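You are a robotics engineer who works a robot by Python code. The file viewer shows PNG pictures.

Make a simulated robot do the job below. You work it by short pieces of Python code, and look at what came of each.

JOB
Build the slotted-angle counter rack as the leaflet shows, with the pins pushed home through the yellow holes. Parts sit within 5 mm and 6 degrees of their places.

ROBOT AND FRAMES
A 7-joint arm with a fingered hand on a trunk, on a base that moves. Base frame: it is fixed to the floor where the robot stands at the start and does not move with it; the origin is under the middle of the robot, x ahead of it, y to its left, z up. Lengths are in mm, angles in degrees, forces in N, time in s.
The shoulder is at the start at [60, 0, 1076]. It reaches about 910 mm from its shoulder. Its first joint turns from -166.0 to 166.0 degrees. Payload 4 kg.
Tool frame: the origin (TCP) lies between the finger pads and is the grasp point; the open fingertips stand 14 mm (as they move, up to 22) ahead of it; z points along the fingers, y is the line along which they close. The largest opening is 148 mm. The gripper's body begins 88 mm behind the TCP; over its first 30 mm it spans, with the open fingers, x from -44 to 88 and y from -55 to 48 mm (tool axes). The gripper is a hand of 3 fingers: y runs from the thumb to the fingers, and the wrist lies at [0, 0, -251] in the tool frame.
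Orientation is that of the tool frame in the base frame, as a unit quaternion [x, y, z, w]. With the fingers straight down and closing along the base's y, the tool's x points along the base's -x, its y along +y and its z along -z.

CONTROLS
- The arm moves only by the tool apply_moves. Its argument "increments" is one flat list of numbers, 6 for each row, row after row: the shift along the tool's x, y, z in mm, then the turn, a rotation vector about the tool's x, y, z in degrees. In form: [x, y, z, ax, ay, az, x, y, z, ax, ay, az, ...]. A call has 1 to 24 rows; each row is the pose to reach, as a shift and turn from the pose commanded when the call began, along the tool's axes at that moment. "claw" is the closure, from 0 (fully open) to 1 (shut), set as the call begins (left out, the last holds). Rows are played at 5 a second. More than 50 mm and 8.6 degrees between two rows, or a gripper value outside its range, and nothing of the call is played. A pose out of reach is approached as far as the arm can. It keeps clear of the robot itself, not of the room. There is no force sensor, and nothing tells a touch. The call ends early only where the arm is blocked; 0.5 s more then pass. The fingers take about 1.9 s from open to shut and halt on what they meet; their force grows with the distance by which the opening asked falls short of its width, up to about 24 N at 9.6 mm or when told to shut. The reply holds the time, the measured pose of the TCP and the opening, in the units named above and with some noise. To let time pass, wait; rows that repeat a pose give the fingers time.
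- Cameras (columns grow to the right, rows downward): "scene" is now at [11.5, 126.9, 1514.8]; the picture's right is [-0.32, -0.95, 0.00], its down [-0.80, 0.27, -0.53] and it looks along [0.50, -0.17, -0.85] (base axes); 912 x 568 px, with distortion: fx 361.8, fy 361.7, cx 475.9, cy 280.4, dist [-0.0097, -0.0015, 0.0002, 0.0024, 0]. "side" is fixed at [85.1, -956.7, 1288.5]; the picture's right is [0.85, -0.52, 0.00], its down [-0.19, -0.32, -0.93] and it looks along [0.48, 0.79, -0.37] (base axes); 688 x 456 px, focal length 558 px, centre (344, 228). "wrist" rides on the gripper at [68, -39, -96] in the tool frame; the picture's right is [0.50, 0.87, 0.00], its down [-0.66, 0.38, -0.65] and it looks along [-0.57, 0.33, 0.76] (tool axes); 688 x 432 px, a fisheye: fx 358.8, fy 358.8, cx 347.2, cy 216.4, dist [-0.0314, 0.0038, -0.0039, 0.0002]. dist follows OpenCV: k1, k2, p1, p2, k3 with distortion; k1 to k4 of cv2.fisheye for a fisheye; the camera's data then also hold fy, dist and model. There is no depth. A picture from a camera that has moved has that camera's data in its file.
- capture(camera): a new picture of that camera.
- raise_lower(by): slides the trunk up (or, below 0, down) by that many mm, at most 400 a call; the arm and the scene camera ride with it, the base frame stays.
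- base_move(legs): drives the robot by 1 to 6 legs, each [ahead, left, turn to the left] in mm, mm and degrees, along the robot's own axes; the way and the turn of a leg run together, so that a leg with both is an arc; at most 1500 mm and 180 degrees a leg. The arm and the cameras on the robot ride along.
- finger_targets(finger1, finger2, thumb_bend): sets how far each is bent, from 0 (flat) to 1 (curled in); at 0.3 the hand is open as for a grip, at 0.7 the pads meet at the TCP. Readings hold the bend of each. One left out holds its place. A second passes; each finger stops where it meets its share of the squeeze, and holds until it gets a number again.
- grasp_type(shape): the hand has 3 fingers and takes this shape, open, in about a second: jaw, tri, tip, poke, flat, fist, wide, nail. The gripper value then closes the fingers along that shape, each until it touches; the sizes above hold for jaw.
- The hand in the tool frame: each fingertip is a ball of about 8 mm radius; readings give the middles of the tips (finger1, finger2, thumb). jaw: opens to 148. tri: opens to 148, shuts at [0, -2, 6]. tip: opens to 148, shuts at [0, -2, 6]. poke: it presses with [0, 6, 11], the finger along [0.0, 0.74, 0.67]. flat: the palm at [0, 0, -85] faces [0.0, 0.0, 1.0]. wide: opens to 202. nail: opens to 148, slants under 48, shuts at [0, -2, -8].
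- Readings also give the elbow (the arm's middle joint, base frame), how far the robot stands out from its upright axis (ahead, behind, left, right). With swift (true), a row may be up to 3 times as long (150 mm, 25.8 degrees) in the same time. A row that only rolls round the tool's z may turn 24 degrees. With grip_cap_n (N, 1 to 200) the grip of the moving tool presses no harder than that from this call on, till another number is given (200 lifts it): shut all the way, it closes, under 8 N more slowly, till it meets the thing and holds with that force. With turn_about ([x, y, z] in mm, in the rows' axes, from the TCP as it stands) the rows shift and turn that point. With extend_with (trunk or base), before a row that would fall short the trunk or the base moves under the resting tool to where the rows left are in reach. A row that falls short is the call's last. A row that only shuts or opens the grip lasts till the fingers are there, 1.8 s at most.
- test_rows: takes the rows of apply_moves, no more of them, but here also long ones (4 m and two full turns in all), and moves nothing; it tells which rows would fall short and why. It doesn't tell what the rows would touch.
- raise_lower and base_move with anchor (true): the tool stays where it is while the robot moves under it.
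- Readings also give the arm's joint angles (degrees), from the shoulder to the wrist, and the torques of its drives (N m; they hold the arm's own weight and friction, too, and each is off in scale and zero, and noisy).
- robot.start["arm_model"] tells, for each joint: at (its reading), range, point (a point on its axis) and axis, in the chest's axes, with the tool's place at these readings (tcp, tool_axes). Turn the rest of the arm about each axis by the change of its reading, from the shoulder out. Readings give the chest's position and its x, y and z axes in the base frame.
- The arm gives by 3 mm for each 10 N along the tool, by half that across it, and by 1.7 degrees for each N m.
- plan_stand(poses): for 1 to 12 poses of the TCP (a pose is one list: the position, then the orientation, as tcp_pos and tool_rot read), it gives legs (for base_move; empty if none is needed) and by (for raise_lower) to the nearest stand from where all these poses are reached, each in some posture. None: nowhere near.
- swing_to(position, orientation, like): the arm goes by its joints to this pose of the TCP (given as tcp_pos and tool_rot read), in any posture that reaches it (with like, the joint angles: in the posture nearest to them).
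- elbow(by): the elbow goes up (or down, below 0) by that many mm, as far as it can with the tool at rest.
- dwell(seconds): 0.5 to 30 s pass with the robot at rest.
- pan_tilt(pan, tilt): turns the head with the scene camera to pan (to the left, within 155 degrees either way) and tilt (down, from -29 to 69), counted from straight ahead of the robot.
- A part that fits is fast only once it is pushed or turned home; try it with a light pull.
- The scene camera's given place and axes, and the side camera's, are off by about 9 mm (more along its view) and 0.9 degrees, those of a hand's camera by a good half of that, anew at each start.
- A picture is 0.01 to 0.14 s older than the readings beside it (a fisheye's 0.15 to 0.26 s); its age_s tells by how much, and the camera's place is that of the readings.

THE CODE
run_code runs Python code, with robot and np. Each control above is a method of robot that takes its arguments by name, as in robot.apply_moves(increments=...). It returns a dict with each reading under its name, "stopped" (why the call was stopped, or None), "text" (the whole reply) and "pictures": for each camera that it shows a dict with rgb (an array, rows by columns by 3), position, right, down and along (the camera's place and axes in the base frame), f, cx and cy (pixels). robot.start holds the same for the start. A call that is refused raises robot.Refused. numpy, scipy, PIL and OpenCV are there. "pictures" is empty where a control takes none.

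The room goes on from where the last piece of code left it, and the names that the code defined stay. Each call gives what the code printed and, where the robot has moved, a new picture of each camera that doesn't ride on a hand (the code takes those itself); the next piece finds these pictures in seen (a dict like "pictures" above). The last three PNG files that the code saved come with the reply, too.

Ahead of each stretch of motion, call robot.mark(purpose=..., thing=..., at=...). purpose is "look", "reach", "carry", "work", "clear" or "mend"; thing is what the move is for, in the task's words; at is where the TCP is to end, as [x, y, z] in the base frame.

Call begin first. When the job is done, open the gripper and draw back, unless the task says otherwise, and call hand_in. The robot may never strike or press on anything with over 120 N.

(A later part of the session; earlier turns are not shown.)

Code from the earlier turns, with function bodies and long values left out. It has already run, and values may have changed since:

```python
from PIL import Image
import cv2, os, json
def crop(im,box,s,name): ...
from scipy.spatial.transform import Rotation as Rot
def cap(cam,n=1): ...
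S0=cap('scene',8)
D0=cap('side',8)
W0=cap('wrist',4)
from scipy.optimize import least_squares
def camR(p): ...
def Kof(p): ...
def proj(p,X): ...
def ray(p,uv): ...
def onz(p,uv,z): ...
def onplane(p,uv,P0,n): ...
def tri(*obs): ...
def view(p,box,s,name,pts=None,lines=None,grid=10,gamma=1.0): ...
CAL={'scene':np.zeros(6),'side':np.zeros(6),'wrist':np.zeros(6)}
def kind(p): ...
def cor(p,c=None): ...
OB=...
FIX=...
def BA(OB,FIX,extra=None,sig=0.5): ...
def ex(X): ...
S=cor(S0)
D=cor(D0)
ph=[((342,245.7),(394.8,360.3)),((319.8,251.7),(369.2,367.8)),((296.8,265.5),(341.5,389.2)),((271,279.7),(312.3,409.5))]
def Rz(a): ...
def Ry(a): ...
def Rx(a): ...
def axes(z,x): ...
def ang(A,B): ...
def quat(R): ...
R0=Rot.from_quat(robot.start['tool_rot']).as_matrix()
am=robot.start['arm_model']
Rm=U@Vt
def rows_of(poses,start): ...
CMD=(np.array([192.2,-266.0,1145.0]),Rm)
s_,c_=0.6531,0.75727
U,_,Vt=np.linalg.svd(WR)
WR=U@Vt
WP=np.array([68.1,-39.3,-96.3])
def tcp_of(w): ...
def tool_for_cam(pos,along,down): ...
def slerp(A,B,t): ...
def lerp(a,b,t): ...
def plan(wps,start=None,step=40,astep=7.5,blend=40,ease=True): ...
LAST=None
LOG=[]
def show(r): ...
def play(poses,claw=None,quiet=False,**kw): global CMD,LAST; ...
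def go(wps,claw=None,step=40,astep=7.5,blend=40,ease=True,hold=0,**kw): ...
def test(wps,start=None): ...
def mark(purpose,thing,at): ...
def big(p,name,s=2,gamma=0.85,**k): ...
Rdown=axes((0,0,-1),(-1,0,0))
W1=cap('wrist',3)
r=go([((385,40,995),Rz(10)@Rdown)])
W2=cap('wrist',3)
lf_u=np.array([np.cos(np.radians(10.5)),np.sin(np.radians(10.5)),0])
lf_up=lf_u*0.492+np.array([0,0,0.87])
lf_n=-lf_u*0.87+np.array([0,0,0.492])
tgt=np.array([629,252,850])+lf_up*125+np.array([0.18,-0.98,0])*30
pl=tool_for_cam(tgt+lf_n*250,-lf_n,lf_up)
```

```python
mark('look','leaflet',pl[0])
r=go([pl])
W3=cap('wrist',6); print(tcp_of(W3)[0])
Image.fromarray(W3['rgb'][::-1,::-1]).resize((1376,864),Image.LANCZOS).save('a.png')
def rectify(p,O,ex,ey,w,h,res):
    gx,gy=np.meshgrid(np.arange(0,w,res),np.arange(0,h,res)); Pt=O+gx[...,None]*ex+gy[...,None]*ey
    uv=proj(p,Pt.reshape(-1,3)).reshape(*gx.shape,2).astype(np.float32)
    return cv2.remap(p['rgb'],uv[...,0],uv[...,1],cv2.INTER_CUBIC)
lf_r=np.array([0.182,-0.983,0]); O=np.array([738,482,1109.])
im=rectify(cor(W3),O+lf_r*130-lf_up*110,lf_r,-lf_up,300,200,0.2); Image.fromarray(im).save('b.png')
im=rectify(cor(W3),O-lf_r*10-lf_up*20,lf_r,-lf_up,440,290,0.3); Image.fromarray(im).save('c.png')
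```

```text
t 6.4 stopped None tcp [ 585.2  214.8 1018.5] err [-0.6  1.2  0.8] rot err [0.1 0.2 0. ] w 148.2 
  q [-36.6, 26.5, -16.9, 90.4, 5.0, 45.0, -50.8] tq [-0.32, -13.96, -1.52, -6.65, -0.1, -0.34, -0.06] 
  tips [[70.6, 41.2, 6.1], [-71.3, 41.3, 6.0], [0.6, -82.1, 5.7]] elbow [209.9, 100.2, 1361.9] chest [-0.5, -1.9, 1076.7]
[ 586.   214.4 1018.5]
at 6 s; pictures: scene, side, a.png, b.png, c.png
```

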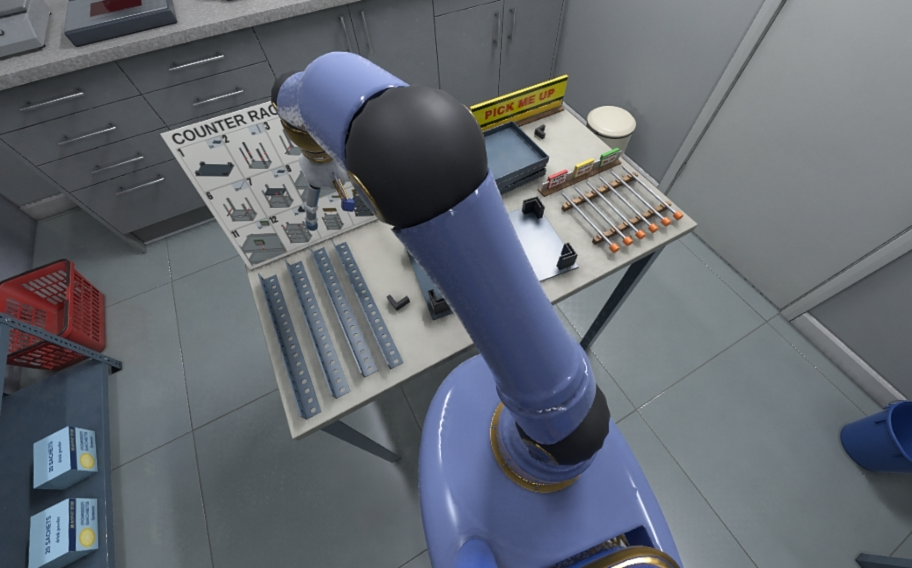

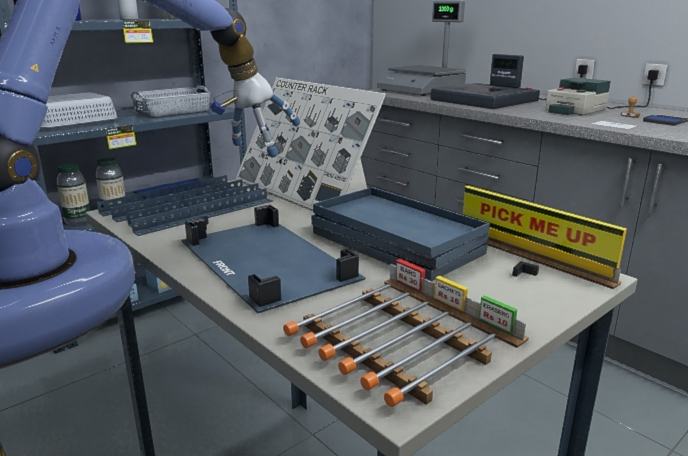

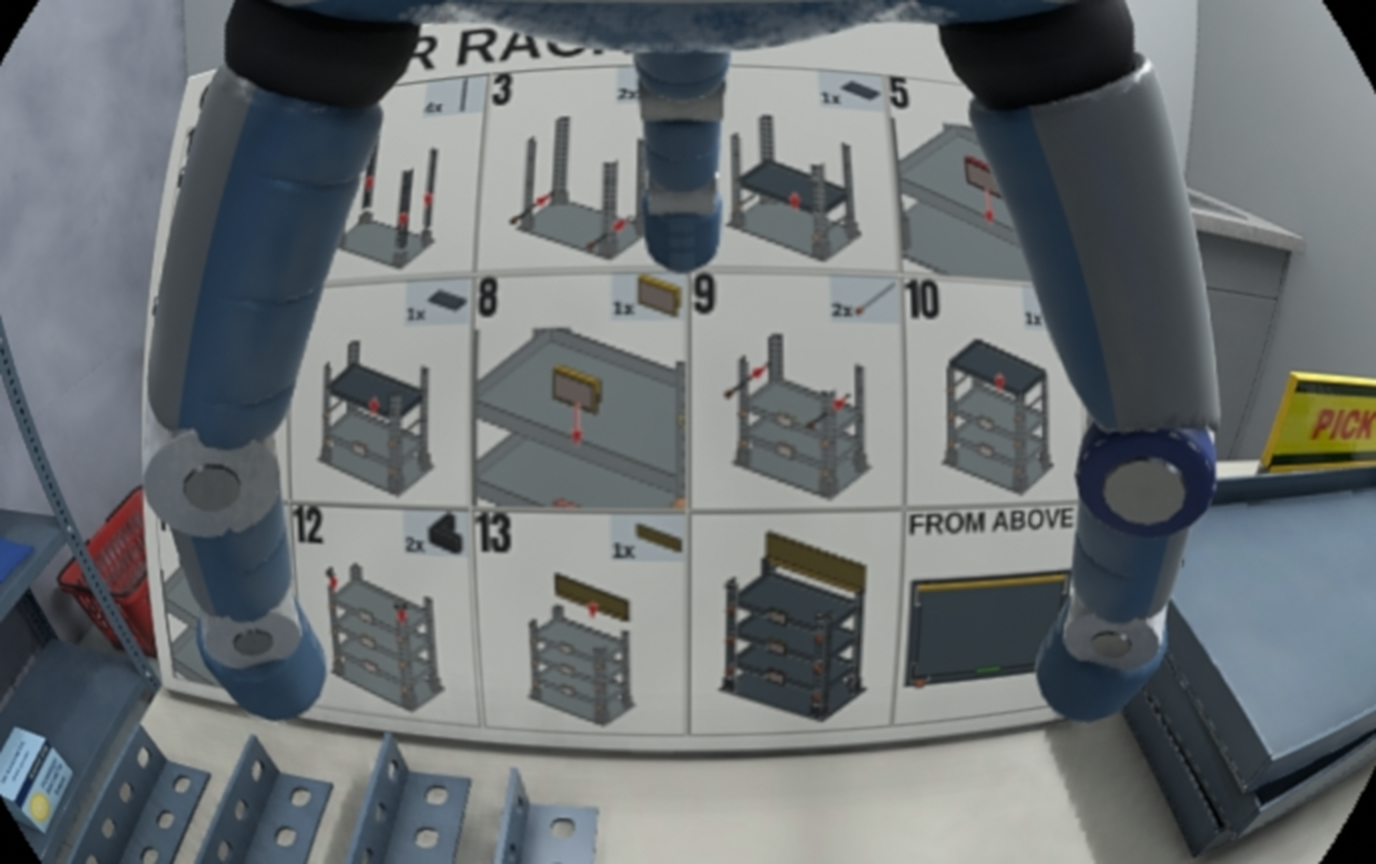

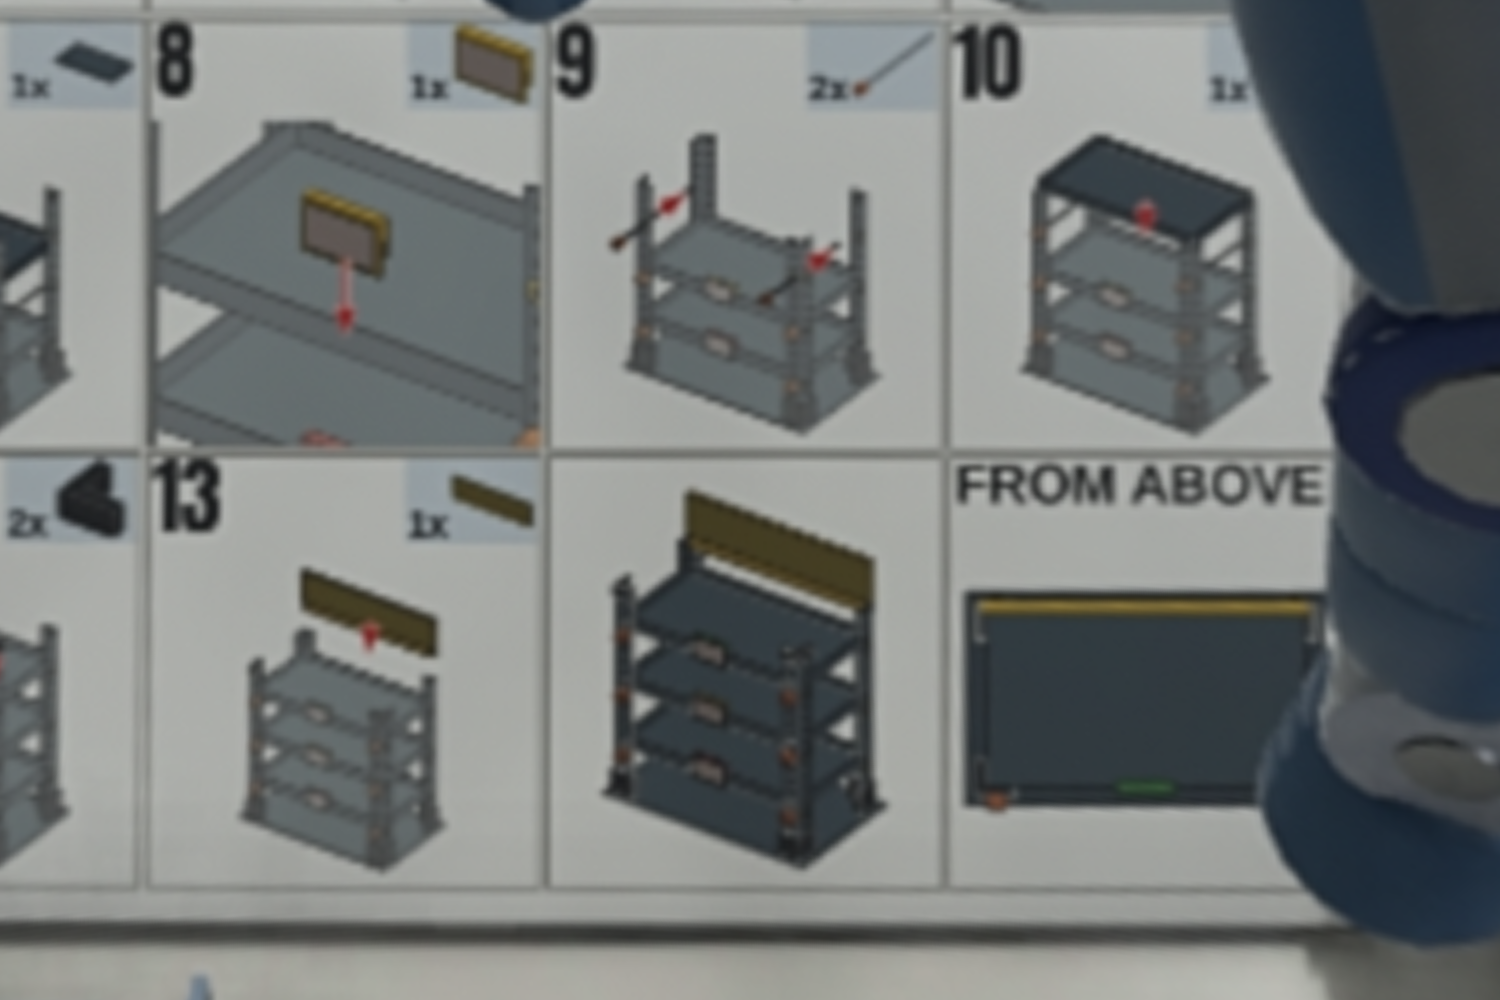

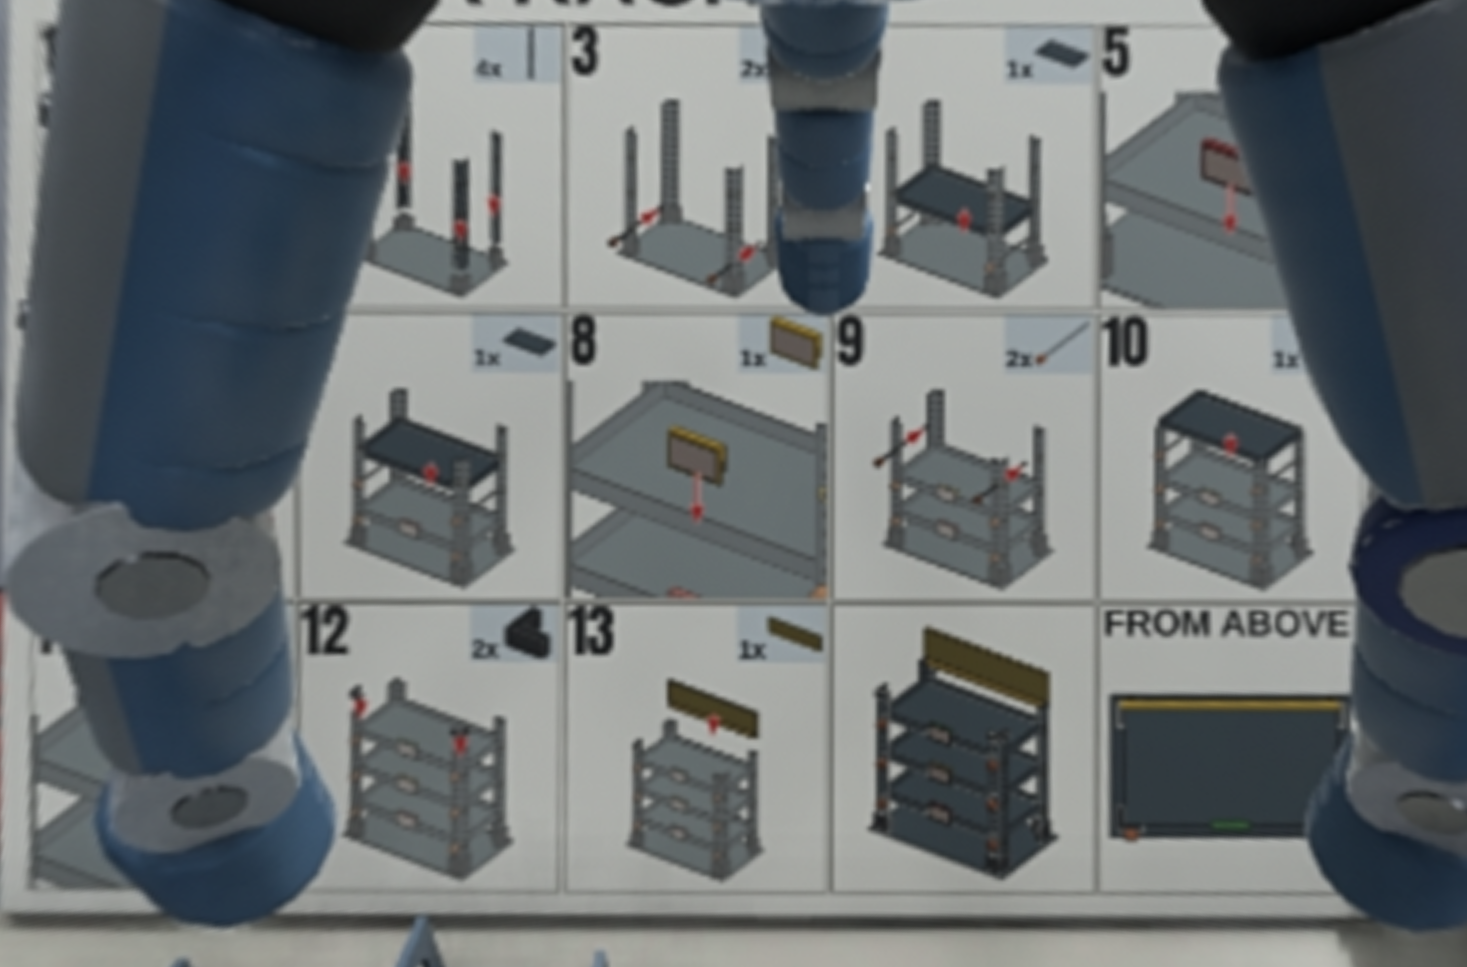

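```python
def mosaic(items,name,s=8,half=32,cols=3,gamma=0.6,lines=None,pts=None):
    ims=[]
    for it in items:
        p,c=it[0],it[1]
        c=proj(p,c)[0] if len(c)==3 else c
        u,v=int(c[0]),int(c[1]); view(p,(u-half,v-half,u+half,v+half),s,'_t.bmp',gamma=gamma,lines=lines,pts=pts); ims.append(Image.open('_t.bmp').copy())
    w=ims[0].width; rows=(len(ims)+cols-1)//cols; M=Image.new('RGB',(w*cols,w*rows))
    for i,I in enumerate(ims): M.paste(I,((i%cols)*w,(i//cols)*w))
    M.save(name)
mosaic([(W1,(226,264)),(W1,(463,333)),(W2,(293,243)),(W2,(26,90)),(W2,(450,190)),(W2,(430,110))],'a.png',s=6,half=42,gamma=0.55)
view(W2,(385,55,465,165),10,'b.png',gamma=0.5)
```

```text
at 6 s; pictures: a.png, b.png
```

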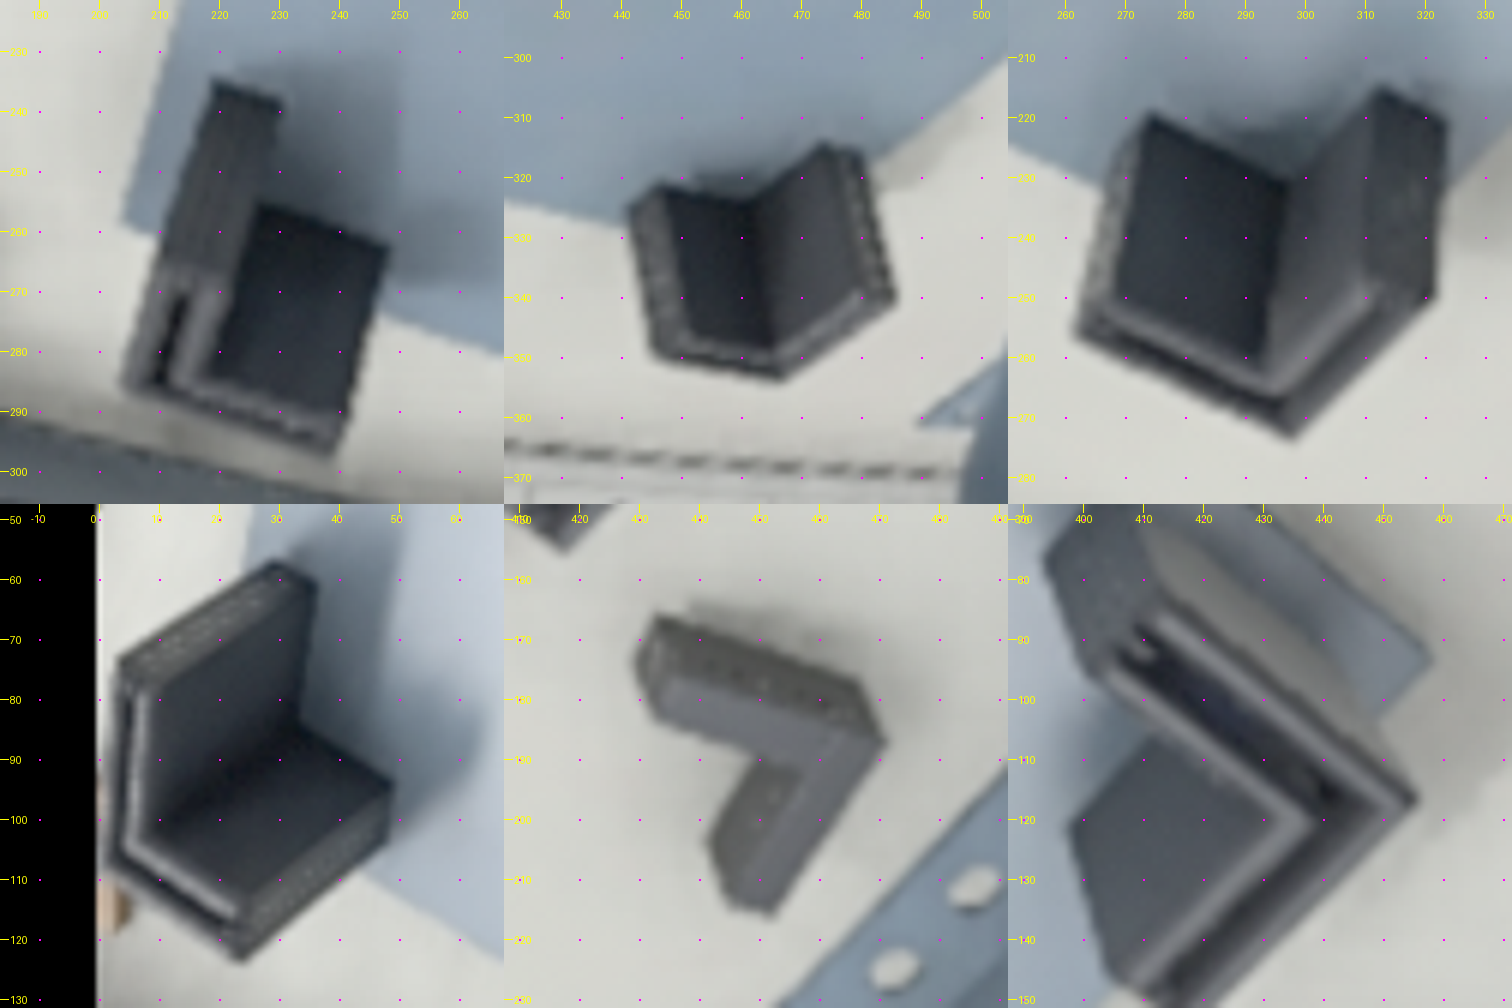

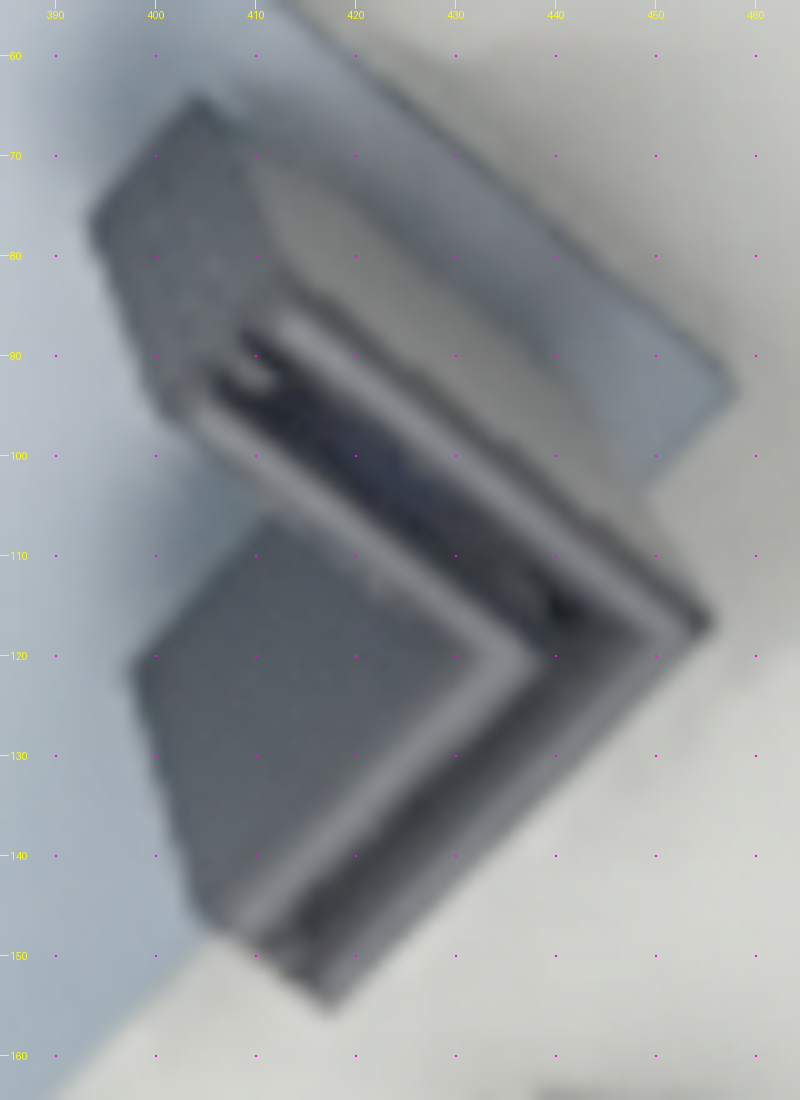

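```python
from scipy.ndimage import map_coordinates, gaussian_filter
class Prism:
    def __init__(s,poly,z0,z1,R=np.eye(3),t=np.zeros(3)):
        poly=np.array(poly,float); a=np.sum(poly[:,0]*np.roll(poly[:,1],-1)-poly[:,1]*np.roll(poly[:,0],-1))
        if a<0: poly=poly[::-1]
        s.poly=poly; s.z0=z0; s.z1=z1; s.R=np.array(R); s.t=np.array(t,float); n=len(poly); s.n=n
        s.V=np.r_[np.c_[poly,np.full(n,z0)],np.c_[poly,np.full(n,z1)]]@s.R.T+s.t
    def edges(s):
        n=s.n; e=np.roll(s.poly,-1,0)-s.poly; N=np.c_[e[:,1],-e[:,0],np.zeros(n)]; N/=np.linalg.norm(N,axis=1)[:,None]; N=N@s.R.T; Z=s.R[:,2]; out=[]
        for i in range(n):
            j=(i+1)%n; out+=[(i,j,N[i],-Z),(n+i,n+j,N[i],Z),(i,n+i,N[i-1],N[i])]
        return out
    def hit(s,o,d):
        o=(o-s.t)@s.R; d=d@s.R; T=np.full(len(d),np.inf); P=s.poly; Q=np.roll(P,-1,0)
        with np.errstate(all='ignore'):
            for z in (s.z0,s.z1):
                t=(z-o[2])/d[:,2]; q=o[:2]+d[:,:2]*t[:,None]; ins=np.zeros(len(d),bool)
                for a,b in zip(P,Q): ins^=((a[1]>q[:,1])!=(b[1]>q[:,1]))&(q[:,0]<(b[0]-a[0])*(q[:,1]-a[1])/(b[1]-a[1])+a[0])
                T=np.where(ins&(t>0)&(t<T),t,T)
            for a,b in zip(P,Q):
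                e=b-a; nn=np.array([e[1],-e[0]]); t=((a-o[:2])@nn)/(d[:,:2]@nn); q=o+d*t[:,None]; u=((q[:,:2]-a)@e)/(e@e)
                T=np.where((t>0)&(t<T)&(u>=0)&(u<=1)&(q[:,2]>=s.z0)&(q[:,2]<=s.z1),t,T)
        return T
    def lines(s): return [(s.V[i],s.V[j]) for i,j,_,_ in s.edges()]
def Lpoly(L,T,o=0,L2=None): 
    L2=L if L2 is None else L2
    return [(o,o),(L,o),(L,o+T),(o+T,o+T),(o+T,L2),(o,L2)]
def rect(a,b): return [(-a,-b),(a,-b),(a,b),(-a,b)]
def chans(p):
    p=p.get('raw',p)
    if '_f' not in p: p['_f']=gaussian_filter(p['rgb'].astype(float),(0.5,0.5,0))
    return p['_f']
def measure(p,solids,which,occ=(),rng=2.5,sp=2.5,minG=6,pol=0,mask=None,allE=False,keep=None):
    "samples on silhouette edges; returns list (k,i,j,t,uv,n,g)"
    im=chans(p); H,Wd=im.shape[:2]; o=p['position']; out=[]; offs=np.arange(-rng-1,rng+1.01,0.25)
    for k in which:
        so=solids[k]; cand=[]
        for i,j,n1,n2 in so.edges():
            A,B=so.V[i],so.V[j]; v=(A+B)/2-o; f1,f2=v@n1<0,v@n2<0
            if not (f1!=f2): continue
            a,b=proj(p,[A,B]); Lp=np.linalg.norm(b-a)
            if Lp<4 or Lp>3000: continue
            m=max(1,int((Lp-3)/sp)); ts=np.linspace(1.7/Lp,1-1.7/Lp,m+2)[1:-1]; X=A+np.outer(ts,B-A); uv=proj(p,X); tg=proj(p,X+(B-A)*1e-3)-uv; tg/=np.linalg.norm(tg,axis=1)[:,None]
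            nn=np.c_[tg[:,1],-tg[:,0]]; sg=np.sign(np.sum((proj(p,X+(n1+n2)*0.1-v/np.linalg.norm(v)*((n1+n2)@v/np.linalg.norm(v))*0.1)-uv)*nn,1)); nn*=sg[:,None]
            for q in range(m): cand.append((i,j,ts[q],X[q],uv[q],nn[q]))
        if not cand: continue
        X=np.array([c[3] for c in cand]); uv=np.array([c[4] for c in cand]); nn=np.array([c[5] for c in cand]); dist=np.linalg.norm(X-o,axis=1)
        ok=(uv[:,0]>4)&(uv[:,0]<Wd-5)&(uv[:,1]>4)&(uv[:,1]<H-5)&((X-o)@np.array(p['along'])>20)
        if keep is not None: ok&=keep(k,X)
        for off in (0.3,2.0): 
            if not allE: ok&=~np.isfinite(so.hit(o,ray(p,uv+nn*off)))
        for s2 in list(solids.values())+list(occ):
            if s2 is so: continue
            for off in (-1.5,0,1.5): ok&=s2.hit(o,ray(p,uv+nn*off))>dist-1.5
        mk=mask if mask is not None else p.get('raw',p).get('mask')
        for q in np.nonzero(ok)[0]:
            if mk is not None and mk[int(uv[q,1]),int(uv[q,0])]: continue
            tg=np.array([-nn[q,1],nn[q,0]]); pr=0
            for w in (-0.8,0,0.8):
                S_=uv[q]+np.outer(offs,nn[q])+tg*w; pr=pr+np.stack([map_coordinates(im[...,c],[S_[:,1],S_[:,0]],order=1) for c in range(3)],1)/3
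            g=(pr[4:]-pr[:-4]); oo=offs[2:-2]
            pl_=pol[k] if isinstance(pol,dict) else pol
            g=np.linalg.norm(g,axis=1)/1.73 if np.isscalar(pl_) and pl_==0 else (g.mean(1)*pl_ if np.isscalar(pl_) else g@np.array(pl_))
            b=np.argmax(g*np.exp(-0.5*(oo/(rng*1.2))**2))
            while 0<b<len(g)-1 and max(g[b-1],g[b+1])>g[b]: b+=1 if g[b+1]>g[b-1] else -1
            if b<2 or b>len(g)-3 or g[b]<minG: continue
            w=np.clip(g-0.6*g[b],0,None)*(np.abs(oo-oo[b])<1.3); e=(w@oo)/w.sum()
            out.append((k,cand[q][0],cand[q][1],cand[q][2],uv[q]+nn[q]*e,nn[q],g[b]))
    return out
def pack(ms):
    G={}
    for m in ms: G.setdefault(m[0],[]).append(m)
    return {k:tuple(np.array([m[i] for m in v]) for i in range(1,7)) for k,v in G.items()}
def eres(p,solids,G):
    if not G: return np.zeros(0)
    X=np.concatenate([solids[k].V[g[0]]*(1-g[2][:,None])+solids[k].V[g[1]]*g[2][:,None] for k,g in G.items()])
    uv=np.concatenate([g[3] for g in G.values()]); nn=np.concatenate([g[4] for g in G.values()])
    return np.sum((proj(p,X)-uv)*nn,1)
def solve(P,free,fun,prior={},verbose=True):
    ks=list(free); sz=[np.size(P[k]) for k in ks]; ix=np.r_[0,np.cumsum(sz)]
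    def un(v):
        Q=dict(P)
        for i,k in enumerate(ks): Q[k]=v[ix[i]:ix[i+1]] if np.ndim(P[k]) else v[ix[i]]
        return Q
    def f(v):
        Q=un(v); r=fun(Q); r=np.sign(r)*np.sqrt(4*np.log1p(r*r/4))
        return np.concatenate([r]+[np.atleast_1d((Q[k]-m)/s).ravel() for k,(m,s) in prior.items() if k in ks])
    v0=np.concatenate([np.atleast_1d(P[k]).astype(float).ravel() for k in ks])
    def jac(v):
        f0=f(v); return np.stack([(f(v+e*1e-3)-f0)/1e-3 for e in np.eye(len(v))],1)
    r=least_squares(f,v0,jac=jac,max_nfev=15); Q=un(r.x)
    if verbose:
        sd=np.sqrt(np.diag(np.linalg.pinv(r.jac.T@r.jac))); print('n',len(r.fun),'rms %.2f'%np.sqrt(np.mean(r.fun**2)))
        for i,k in enumerate(ks):
            if not k.startswith('_'): print('  ',k,np.round(Q[k],2).tolist(),'+-',np.round(sd[ix[i]:ix[i+1]],2).tolist())
    return Q
CORN={'FL':(-1,1,-90),'FR':(-1,-1,0),'BR':(1,-1,90),'BL':(1,1,180)}
def plate_solids(Q):
    R=Rz(Q['pl'][2]); c=np.array([Q['pl'][0],Q['pl'][1],Q['zt']]); d={'plate':Prism(rect(*Q['pab']),0,Q['pt'],R,c)}
    for k,(sx,sy,a) in CORN.items():
        d[k]=Prism(Lpoly(Q['sL'],Q['sT']),Q['pt'],Q['sH'],R@Rz(a),c+R@np.array([sx*Q['sAB'][0],sy*Q['sAB'][1],0]))
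    return d
M=np.zeros((432,688),np.uint8)
for poly in [[(75,432),(75,170),(103,100),(135,66),(160,68),(174,95),(156,135),(155,215),(208,375),(222,420),(222,432)],[(320,432),(323,305),(335,290),(358,290),(370,310),(375,432)],[(472,432),(492,372),(543,215),(537,140),(520,95),(535,68),(562,66),(592,100),(620,180),(615,260),(580,432)],[(200,432),(200,420),(345,402),(480,415),(480,432)]]:
    cv2.fillPoly(M,[np.array(poly,np.int32)],1)
MOPEN=M>0
for w in (W0,W1,W2,W3): w['mask']=MOPEN
PP=dict(pl=np.array([451.,-65,3.2]),zt=848.,pab=np.array([102.5,171.]),pt=3.,sAB=np.array([93.,162.5]),sL=36.,sT=10.,sH=44.,**{k:v.copy() for k,v in CAL.items()})
so=plate_solids(PP); L=sum([s.lines() for s in so.values()],[])
mosaic([(cor(W1),(280,130)),(cor(W1),(226,264)),(cor(W1),(463,333)),(cor(W2),(293,243)),(cor(W2),(26,90)),(cor(W2),(430,110))],'a.png',s=4,half=55,gamma=0.55,lines=L)
```

```text
at 6 s; pictures: a.png
```

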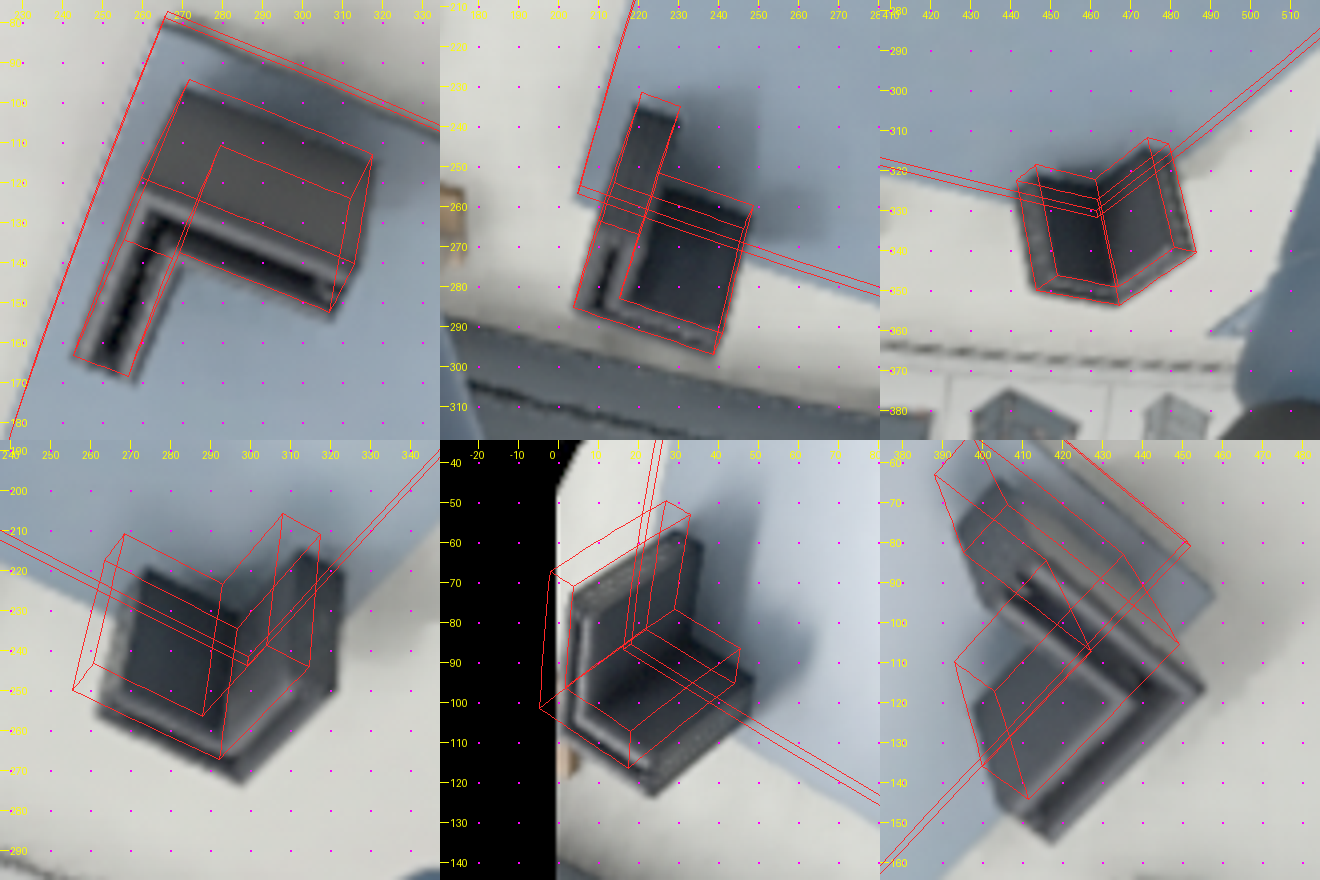

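```python
OB['pFR'].append((W1,(264,80.5))); OB['pBR'].append((W1,(203.5,259.3))); OB['sBR']+=[(W1,(203.5,286)),(W2,(1,107))]; OB['sBL']+=[(W1,(466.5,354)),(W2,(297.7,274))]; OB['sFR'].append((W1,(259,121)))
OB['pFL'].append((W2,(458.5,93.3))); OB['sFL'].append((W2,(456,117)))
OB['tabFL'].append((W2,(669,191)))
X=BA(OB,FIX,ex)
for n in X:
    if n[0] in 'ps' or n[:3]=='tab': print(n,X[n],[np.round(proj(cor(p),X[n])[0]-uv,1).tolist() for p,uv in OB[n]])
```

```text
rms 1.0507270912248015
scene [-0.66, -0.58, -23.89, -0.3, 0.21, 0.3] [2.59, 2.55, 2.56, 0.18, 0.21, 0.12]
side [3.61, 3.68, -9.7, 0.17, -0.38, -0.03] [2.03, 1.89, 4.33, 0.14, 0.13, 0.14]
wrist [0.22, -1.9, -5.69, -0.44, 0.03, -0.11] [1.79, 1.65, 2.11, 0.12, 0.12, 0.14]
pFL [339.5 111.1 846.9] [[-0.5, 0.2], [-0.0, -0.4], [1.2, 2.0], [-0.4, -0.4]]
pFR [ 359.  -242.5  847. ] [[1.1, -0.0], [-0.8, 0.4], [-1.1, -0.0], [0.3, 0.5]]
pBR [ 569.6 -229.7  847.2] [[0.6, -0.7], [-0.6, -0.1], [1.0, -0.4]]
sFR [ 368.4 -232.3  887.5] [[0.7, -0.2], [0.2, 0.8], [-0.7, -3.4], [0.9, 0.4]]
sFL [349.1 102.5 887.3] [[0.3, 1.9], [-0.4, 1.0], [1.3, 0.5], [-0.4, 0.2]]
sBR [ 559.6 -220.2  886.8] [[0.5, -0.7], [-0.4, 0.2], [-0.5, 0.0], [1.8, 0.1], [-0.5, 0.1]]
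sBL [541.1 113.  887.1] [[-0.1, 0.1], [0.5, 0.1], [0.3, 1.4], [0.2, 0.7], [-0.0, -0.9]]
tabFL [198.5 410.2 842.7] [[-0.4, -0.3], [-0.1, -0.2], [-0.0, -0.5]]
tabFR [ 382.4 -581.4  842.7] [[0.1, 0.1], [0.0, 0.1]]
post1n [271.2 190.9 843.5] [[-0.1, -0.3], [-0.2, 0.1]]
post1f [609.3 254.4 844.2] [[-0.0, -0.2], [-0.2, 0.2]]
at 6 s; pictures: none, as the robot has not moved
```

```python
PRI={'scene':np.array([5,5,14,.5,.5,.5]),'side':np.array([5,5,14,.5,.5,.5]),'wrist':np.array([3,3,6,.3,.3,.3])}
PP.update({k:v.copy() for k,v in CAL.items()}); PP.update(pl=np.array([454.5,-59.3,3.2]),zt=843.5,pab=np.array([105.5,177.]),sAB=np.array([96.,167.3]),sH=43.5,sL=36.5,sT=10.)
# leaflet matches by rectified template matching
def leafmatch(views,ref):
    O=np.array([742,503,1108.]); res=0.5; ims=[]
    for p in views:
        q=cor(p); g=rectify(q,O,lf_r,-lf_up,430,310,res).astype(np.float32).mean(2)
        m=rectify(dict(q,rgb=(p['mask']*255).astype(np.uint8) if 'mask' in p else np.zeros(p['rgb'].shape[:2],np.uint8)),O,lf_r,-lf_up,430,310,res)>0
        m|=g==0; ims.append((g,m,q))
    out={}
    g0,m0,q0=ims[ref]
    for y in range(110,580,55):
        for x in range(70,800,60):
            h=36
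            if m0[y-h:y+h,x-h:x+h].any(): continue
            P=lambda x,y:O+lf_r*x*res-lf_up*y*res
            ob=[(views[ref],proj(q0,P(x,y))[0])]
            for i,(g,m,q) in enumerate(ims):
                if i==ref: continue
                sg=np.linalg.norm(P(x,y)-q['position'])/q['f']/res*0.8
                T=cv2.GaussianBlur(g0,(0,0),sg)[y-h:y+h,x-h:x+h]; R_=24
                if T.std()<8 or y+h+R_>g.shape[0] or x+h+R_>g.shape[1] or m[y-h-6:y+h+6,x-h-6:x+h+6].any(): continue
                C=cv2.matchTemplate(g[y-h-R_:y+h+R_,x-h-R_:x+h+R_],T,cv2.TM_CCOEFF_NORMED); j,k=np.unravel_index(C.argmax(),C.shape)
                if C.max()<0.9 or min(j,k)<1 or max(j,k)>=C.shape[0]-1: continue
                dy=(C[j-1,k]-C[j+1,k])/(2*(C[j-1,k]-2*C[j,k]+C[j+1,k])); dx=(C[j,k-1]-C[j,k+1])/(2*(C[j,k-1]-2*C[j,k]+C[j,k+1]))
                ob.append((views[i],proj(q,P(x+k+dx-R_,y+j+dy-R_))[0]))
            if len(ob)>1: out['lf%d_%d'%(x,y)]=ob
    return out
LM=leafmatch([W3,S0,W2,W1,W0,D0],0); print(len(LM),sum(len(v) for v in LM.values()))
def ptres(Q,OB,sig,cache):
    def cc(p):
        if id(p) not in cache: cache[id(p)]=cor(p,Q[kind(p)])
        return cache[id(p)]
    names=list(OB); byv={}
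    for i,n in enumerate(names):
        for p,uv in OB[n]: byv.setdefault(id(p),(p,[],[])); byv[id(p)][1].append(i); byv[id(p)][2].append(uv)
    A=np.zeros((len(names),3,3)); b=np.zeros((len(names),3)); Xp=None
    for it in range(2):
        A[:]=0;b[:]=0
        for p,I,uv in byv.values():
            q=cc(p); d=ray(q,uv); Mx=np.eye(3)-d[:,:,None]*d[:,None,:]
            if Xp is not None: Mx=Mx*((q['f']/np.linalg.norm(Xp[I]-q['position'],axis=1))**2)[:,None,None]
            A[I]+=Mx; b[I]+=Mx@q['position']
        Xp=np.linalg.solve(A,b[...,None])[...,0]
    return np.concatenate([(proj(cc(p),Xp[I])-uv).ravel()/sig for p,I,uv in byv.values()]),dict(zip(names,Xp))
views=[S0,D0,W0,W1,W2]
OB2={k:v for k,v in OB.items() if k[0] not in 's' and k not in('pFL','pFR','pBR')}
for it in range(3):
    so=plate_solids(PP); MS=[(p,pack(measure(cor(p,PP[kind(p)]),so,list(so),rng=2.5 if it==0 else 1.5,pol=1,sp=4))) for p in views]
    def fun(Q):
        so=plate_solids(Q); c={}
        r1,Xp=ptres(Q,OB2,0.6,c); r2,_=ptres(Q,LM,0.3,c)
        return np.concatenate([eres(cor(p,Q[kind(p)]),so,G)/0.5 for p,G in MS]+[r1,r2,[(Xp[n][2]-Q['zt'])/1 for n in ('tabFL','tabFR')]])
    PP=solve(PP,list(PP),fun,prior={**{k:(0,PRI[k]) for k in PRI},'pt':(3,.5)},verbose=it==2)
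for p,G in MS: e=eres(cor(p,PP[kind(p)]),plate_solids(PP),G); print(kind(p),len(e),np.round([np.median(e),np.median(abs(e))],2).tolist())
for k in CAL: CAL[k]=PP[k].copy()
so=plate_solids(PP); L=sum([s.lines() for s in so.values()],[])
mosaic([(cor(W1),(280,130)),(cor(W1),(226,264)),(cor(W1),(463,333)),(cor(W2),(293,243)),(cor(W2),(26,90)),(cor(W2),(430,110))],'a.png',s=4,half=55,gamma=0.55,lines=L)
```

```text
65 253
n 1517 rms 0.75
   pl [445.12, -53.16, 3.26] +- [0.6, 0.91, 0.03]
   zt 844.72 +- [1.95]
   pab [106.3, 177.1] +- [0.1, 0.11]
   pt 2.79 +- [0.24]
   sAB [96.73, 167.77] +- [0.09, 0.11]
   sL 38.65 +- [0.08]
   sT 12.56 +- [0.1]
   sH 42.46 +- [0.21]
   scene [-5.3, 5.25, -28.48, -0.47, 0.34, 0.18] +- [1.18, 1.6, 1.66, 0.1, 0.05, 0.04]
   side [-9.63, 1.31, -10.85, 0.07, -0.27, -0.15] +- [1.14, 2.15, 1.19, 0.05, 0.05, 0.06]
   wrist [11.3, -5.53, -8.28, -0.58, -0.07, -0.06] +- [0.99, 1.4, 1.23, 0.02, 0.02, 0.03]
scene 114 [-0.0, 0.26]
side 127 [-0.02, 0.17]
wrist 180 [0.31, 0.48]
wrist 253 [-0.23, 0.31]
wrist 218 [0.08, 0.2]
at 6 s; pictures: a.png
```

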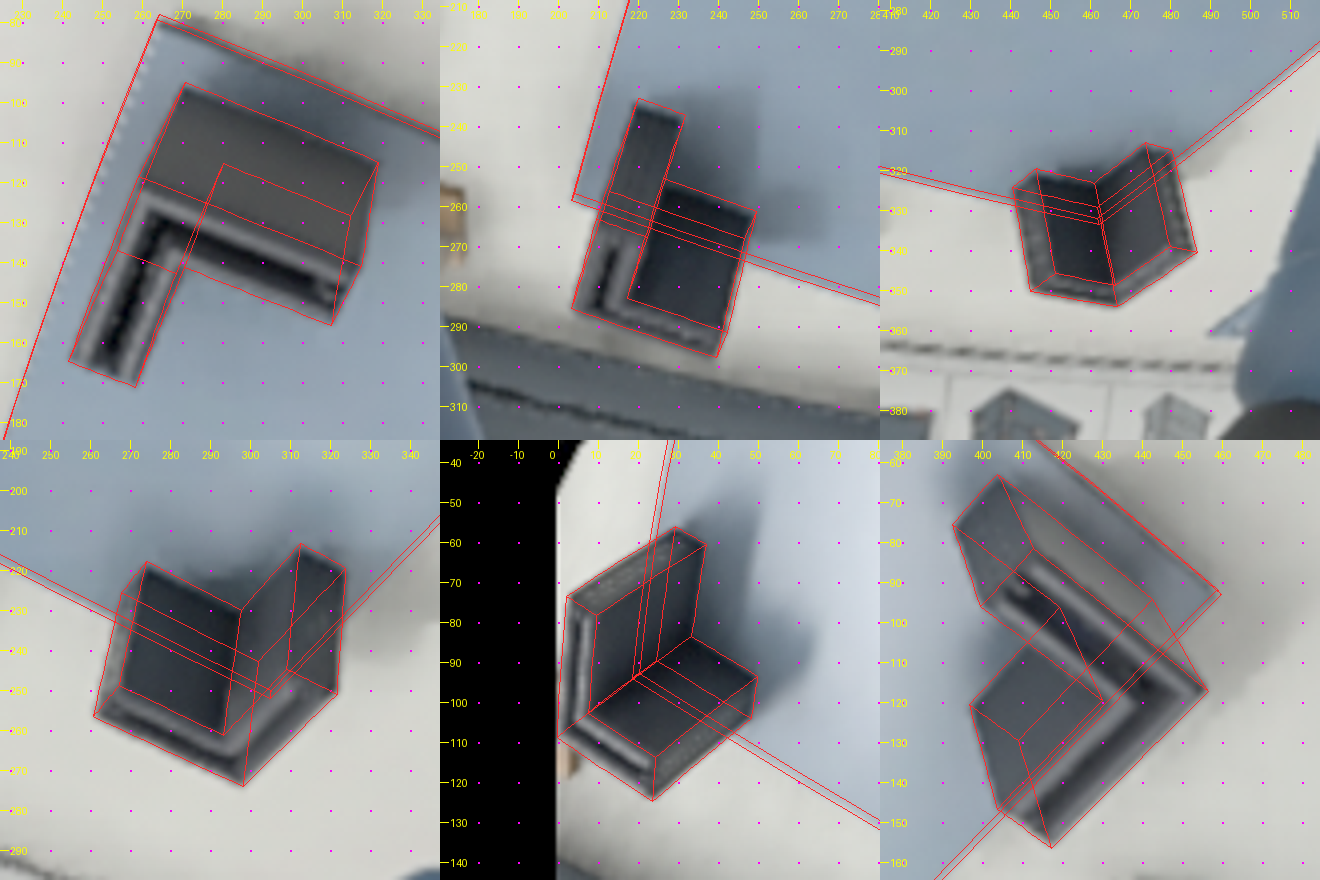

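```python
def cor(p,c=None,e=None):
    if 'raw' in p: p=p['raw']
    c=CAL[kind(p)] if c is None else c
    e=p.get('e',0) if e is None else e
    c=c+e
    R=camR(p); q=dict(p); q['raw']=p; q['position']=p['position']+R@c[:3]
    R2=R@Rot.from_rotvec(np.radians(c[3:6])).as_matrix(); q['right'],q['down'],q['along']=R2.T
    return q
def toolcam(p,c=None):
    p=p.get('raw',p); q={k:v for k,v in p.items() if k!='e'}; q['position']=WP.copy(); q['right'],q['down'],q['along']=WR.T
    return cor(q,c)
tips=np.array(LAST['fingertips'])
def ball_lines(c,r=8):
    out=[]
    o=WP; v=(c-o)/np.linalg.norm(c-o); a=np.cross(v,[0,0,1]); a/=np.linalg.norm(a); b=np.cross(v,a)
    P=[c+r*(a*np.cos(t)+b*np.sin(t)) for t in np.linspace(0,2*np.pi,25)]
    return list(zip(P,P[1:]))
q=toolcam(W1,np.zeros(6))
mosaic([(q,t) for t in tips],'a.png',s=5,half=48,gamma=0.7,lines=sum([ball_lines(t) for t in tips],[]),pts=tips)
print(proj(q,tips))
```

```text
[[555.  105. ]
 [347.4 321.3]
 [138.5 102.8]]
at 6 s; pictures: a.png
```

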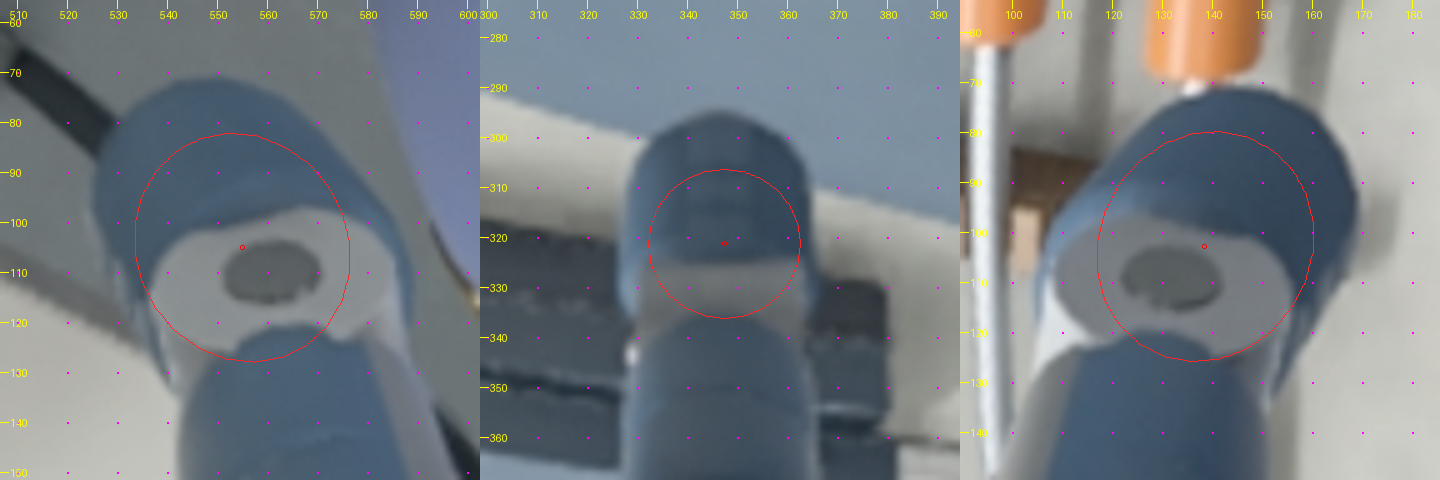

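```python
nsym=np.array([0.5,0.866025,0])
def symres(c):
    q=toolcam(W1,c); P=lambda uv,d:q['position']+ray(q,uv)[0]*d
    a,b=P((560.6,110),113),P((131.8,109.2),113); a2,b2=P((582,187.5),85),P((115.7,185.8),85)
    return np.array([P((346.3,320),190)@nsym/0.4,(a+b)@nsym/0.8,(a2+b2)@nsym/0.8,(a[2]-b[2])/0.7,(a2[2]-b2[2])/0.7])
print(symres(np.zeros(6)))
WV=[W0,W1,W2,W3]; ES=np.array([.7,.7,.7,.12,.12,.12])
for i,w in enumerate(WV): w['key']='_e%d'%i; PP[w['key']]=np.zeros(6)
def cq(p,Q): 
    p=p.get('raw',p); return cor(p,Q[kind(p)],Q.get(p.get('key'),p.get('e',0)))
PP['wrist']=np.array([0,-2,-5,-.5,0,0.]); PP['pl']=np.array([453.5,-59.3,3.2]); PP['zt']=843.5; PP['scene']=np.array([-.7,-.6,-24,-.3,.2,.3]); PP['side']=np.array([3.6,3.7,-9.7,.17,-.38,0]); PP['bias']=np.zeros(3)
KI={'scene':0,'side':1,'wrist':2}
def fun(Q):
    so=plate_solids(Q); c={id(p):cq(p,Q) for p in [S0,D0]+WV}
    r1,Xp=ptres(Q,OB2,0.7,c); r2,_=ptres(Q,LM,0.3,c)
    return np.concatenate([(eres(c[id(p)],so,G)+Q['bias'][KI[kind(p)]])/0.5 for p,G in MS]+[r1,r2,[(Xp[n][2]-Q['zt'])/1 for n in ('tabFL','tabFR')],symres(Q['wrist'])*1.5]+[(proj(c[id(p)],x)[0]-uv)/(s*1.5) for x,p,uv,s in FIX])
for it in range(3):
    PP=solve(PP,list(PP),fun,prior={**{k:(0,PRI[k]) for k in PRI},'pt':(3,.5),'bias':(0,.3),**{w['key']:(0,ES) for w in WV}},verbose=it==2)
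    so=plate_solids(PP); MS=[(p,pack(measure(cq(p,PP),so,list(so),rng=1.5,pol=1,sp=4))) for p in views]
for w in WV: print(np.round(PP[w['key']],2).tolist())
for p,G in MS: e=eres(cq(p,PP),plate_solids(PP),G); print(kind(p),len(e),np.round([np.median(e),np.median(abs(e))],2).tolist())
print(np.median(abs(ptres(PP,LM,1,{id(p):cq(p,PP) for p in [S0,D0]+WV})[0])))
```

```text
[-1.1 -0.6  0.8  0.3 -0.9]
n 1559 rms 0.48
   pl [453.41, -59.73, 3.32] +- [1.19, 0.74, 0.08]
   zt 844.92 +- [1.57]
   pab [105.22, 175.42] +- [0.22, 0.32]
   pt 4.27 +- [0.28]
   sAB [96.01, 166.2] +- [0.19, 0.3]
   sL 38.74 +- [0.16]
   sT 12.94 +- [0.16]
   sH 43.22 +- [0.26]
   scene [-1.29, -5.07, -19.23, -0.53, 0.37, 0.17] +- [1.59, 1.89, 1.57, 0.12, 0.08, 0.08]
   side [0.49, 3.38, -4.6, 0.19, -0.32, -0.18] +- [1.53, 1.43, 2.11, 0.05, 0.09, 0.07]
   wrist [-0.04, -1.4, -4.25, -0.38, 0.12, -0.02] +- [0.24, 1.28, 1.53, 0.08, 0.08, 0.08]
   bias [-0.02, -0.12, -0.33] +- [0.07, 0.07, 0.08]
[-0.23, 0.25, -0.54, -0.14, 0.02, 0.14]
[1.02, 0.95, 1.31, -0.04, 0.05, 0.05]
[-0.83, -1.35, -1.26, 0.08, -0.08, -0.1]
[0.38, 0.07, 0.44, 0.03, 0.03, -0.04]
scene 113 [0.02, 0.23]
side 127 [0.13, 0.18]
wrist 183 [0.3, 0.3]
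wrist 249 [0.31, 0.32]
wrist 222 [0.37, 0.38]
0.03646445367732554
at 6 s; pictures: none, as the robot has not moved
```

```python
def commit(Q,ws=()):
    for k in CAL: CAL[k]=Q[k].copy()
    for w in ws:
        if w.get('key') in Q: w['e']=Q[w['key']].copy()
commit(PP,WV); ZT=845.
def lyingR(yaw):
    u=Rz(yaw)[:,0]; v=Rz(yaw)[:,1]; return np.stack([-v,[0,0,1],-u],1)
def post_solid(R,c,Q): return Prism(Lpoly(Q['pW'],Q['pT']),-Q['pL']/2,Q['pL']/2,R,c)
QP=dict(pW=30.,pT=2.5,pL=340.,zt=ZT)
for i,(a,b) in enumerate(ph):
    A,B=onz(cor(S0),[a,b],ZT+1.5); yw=np.degrees(np.arctan2(*(A-B)[1::-1])); c=(A+B)/2+Rz(yw)[:,1]*17; print(np.linalg.norm(A-B),c,yw)
    QP['p%d'%i]=np.array([c[0],c[1],yw])
def posts_lying(Q,ids=range(4)): return {i:post_solid(lyingR(Q['p%d'%i][2]),[*Q['p%d'%i][:2],Q['zt']],Q) for i in ids}
for it in range(3):
    so=posts_lying(QP); MS2=[(cor(p),pack(measure(cor(p),so,list(so),occ=plate_solids(PP).values(),rng=3 if it==0 else 1.5,pol=1,sp=3,minG=12))) for p in (S0,W2,W3,W1)]
    QP=solve(QP,['pW','pL','pT','p0','p1','p2','p3'],lambda Q:np.concatenate([eres(p,posts_lying(Q),G)/0.5 for p,G in MS2]),prior={'pT':(2.5,.5)},verbose=it==2)
L=sum([s.lines() for s in posts_lying(QP).values()],[])
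view(cor(W3),(370,0,688,90),4.5,'a.png',lines=L); view(cor(W2),(350,110,688,370),4,'b.png',lines=L)
```

```text
321.0577599133591 [434.2 247.7 846.5] 10.497644515356713
319.42733370812715 [434.3 298.9 846.5] 10.828970019775383
320.62387072726807 [411.2 354.7 846.5] 10.30966249726594
320.4286996168667 [390.9 411.9 846.5] 10.641445411294796
n 705 rms 0.60
   pW 26.64 +- [0.04]
   pL 342.34 +- [0.24]
   pT 0.52 +- [0.21]
   p0 [433.71, 243.9, 10.8] +- [0.27, 0.08, 0.03]
   p1 [434.3, 295.17, 11.07] +- [0.17, 0.11, 0.05]
   p2 [411.71, 351.31, 10.59] +- [0.13, 0.09, 0.04]
   p3 [391.54, 408.54, 10.75] +- [0.14, 0.09, 0.04]
at 6 s; pictures: a.png, b.png
```

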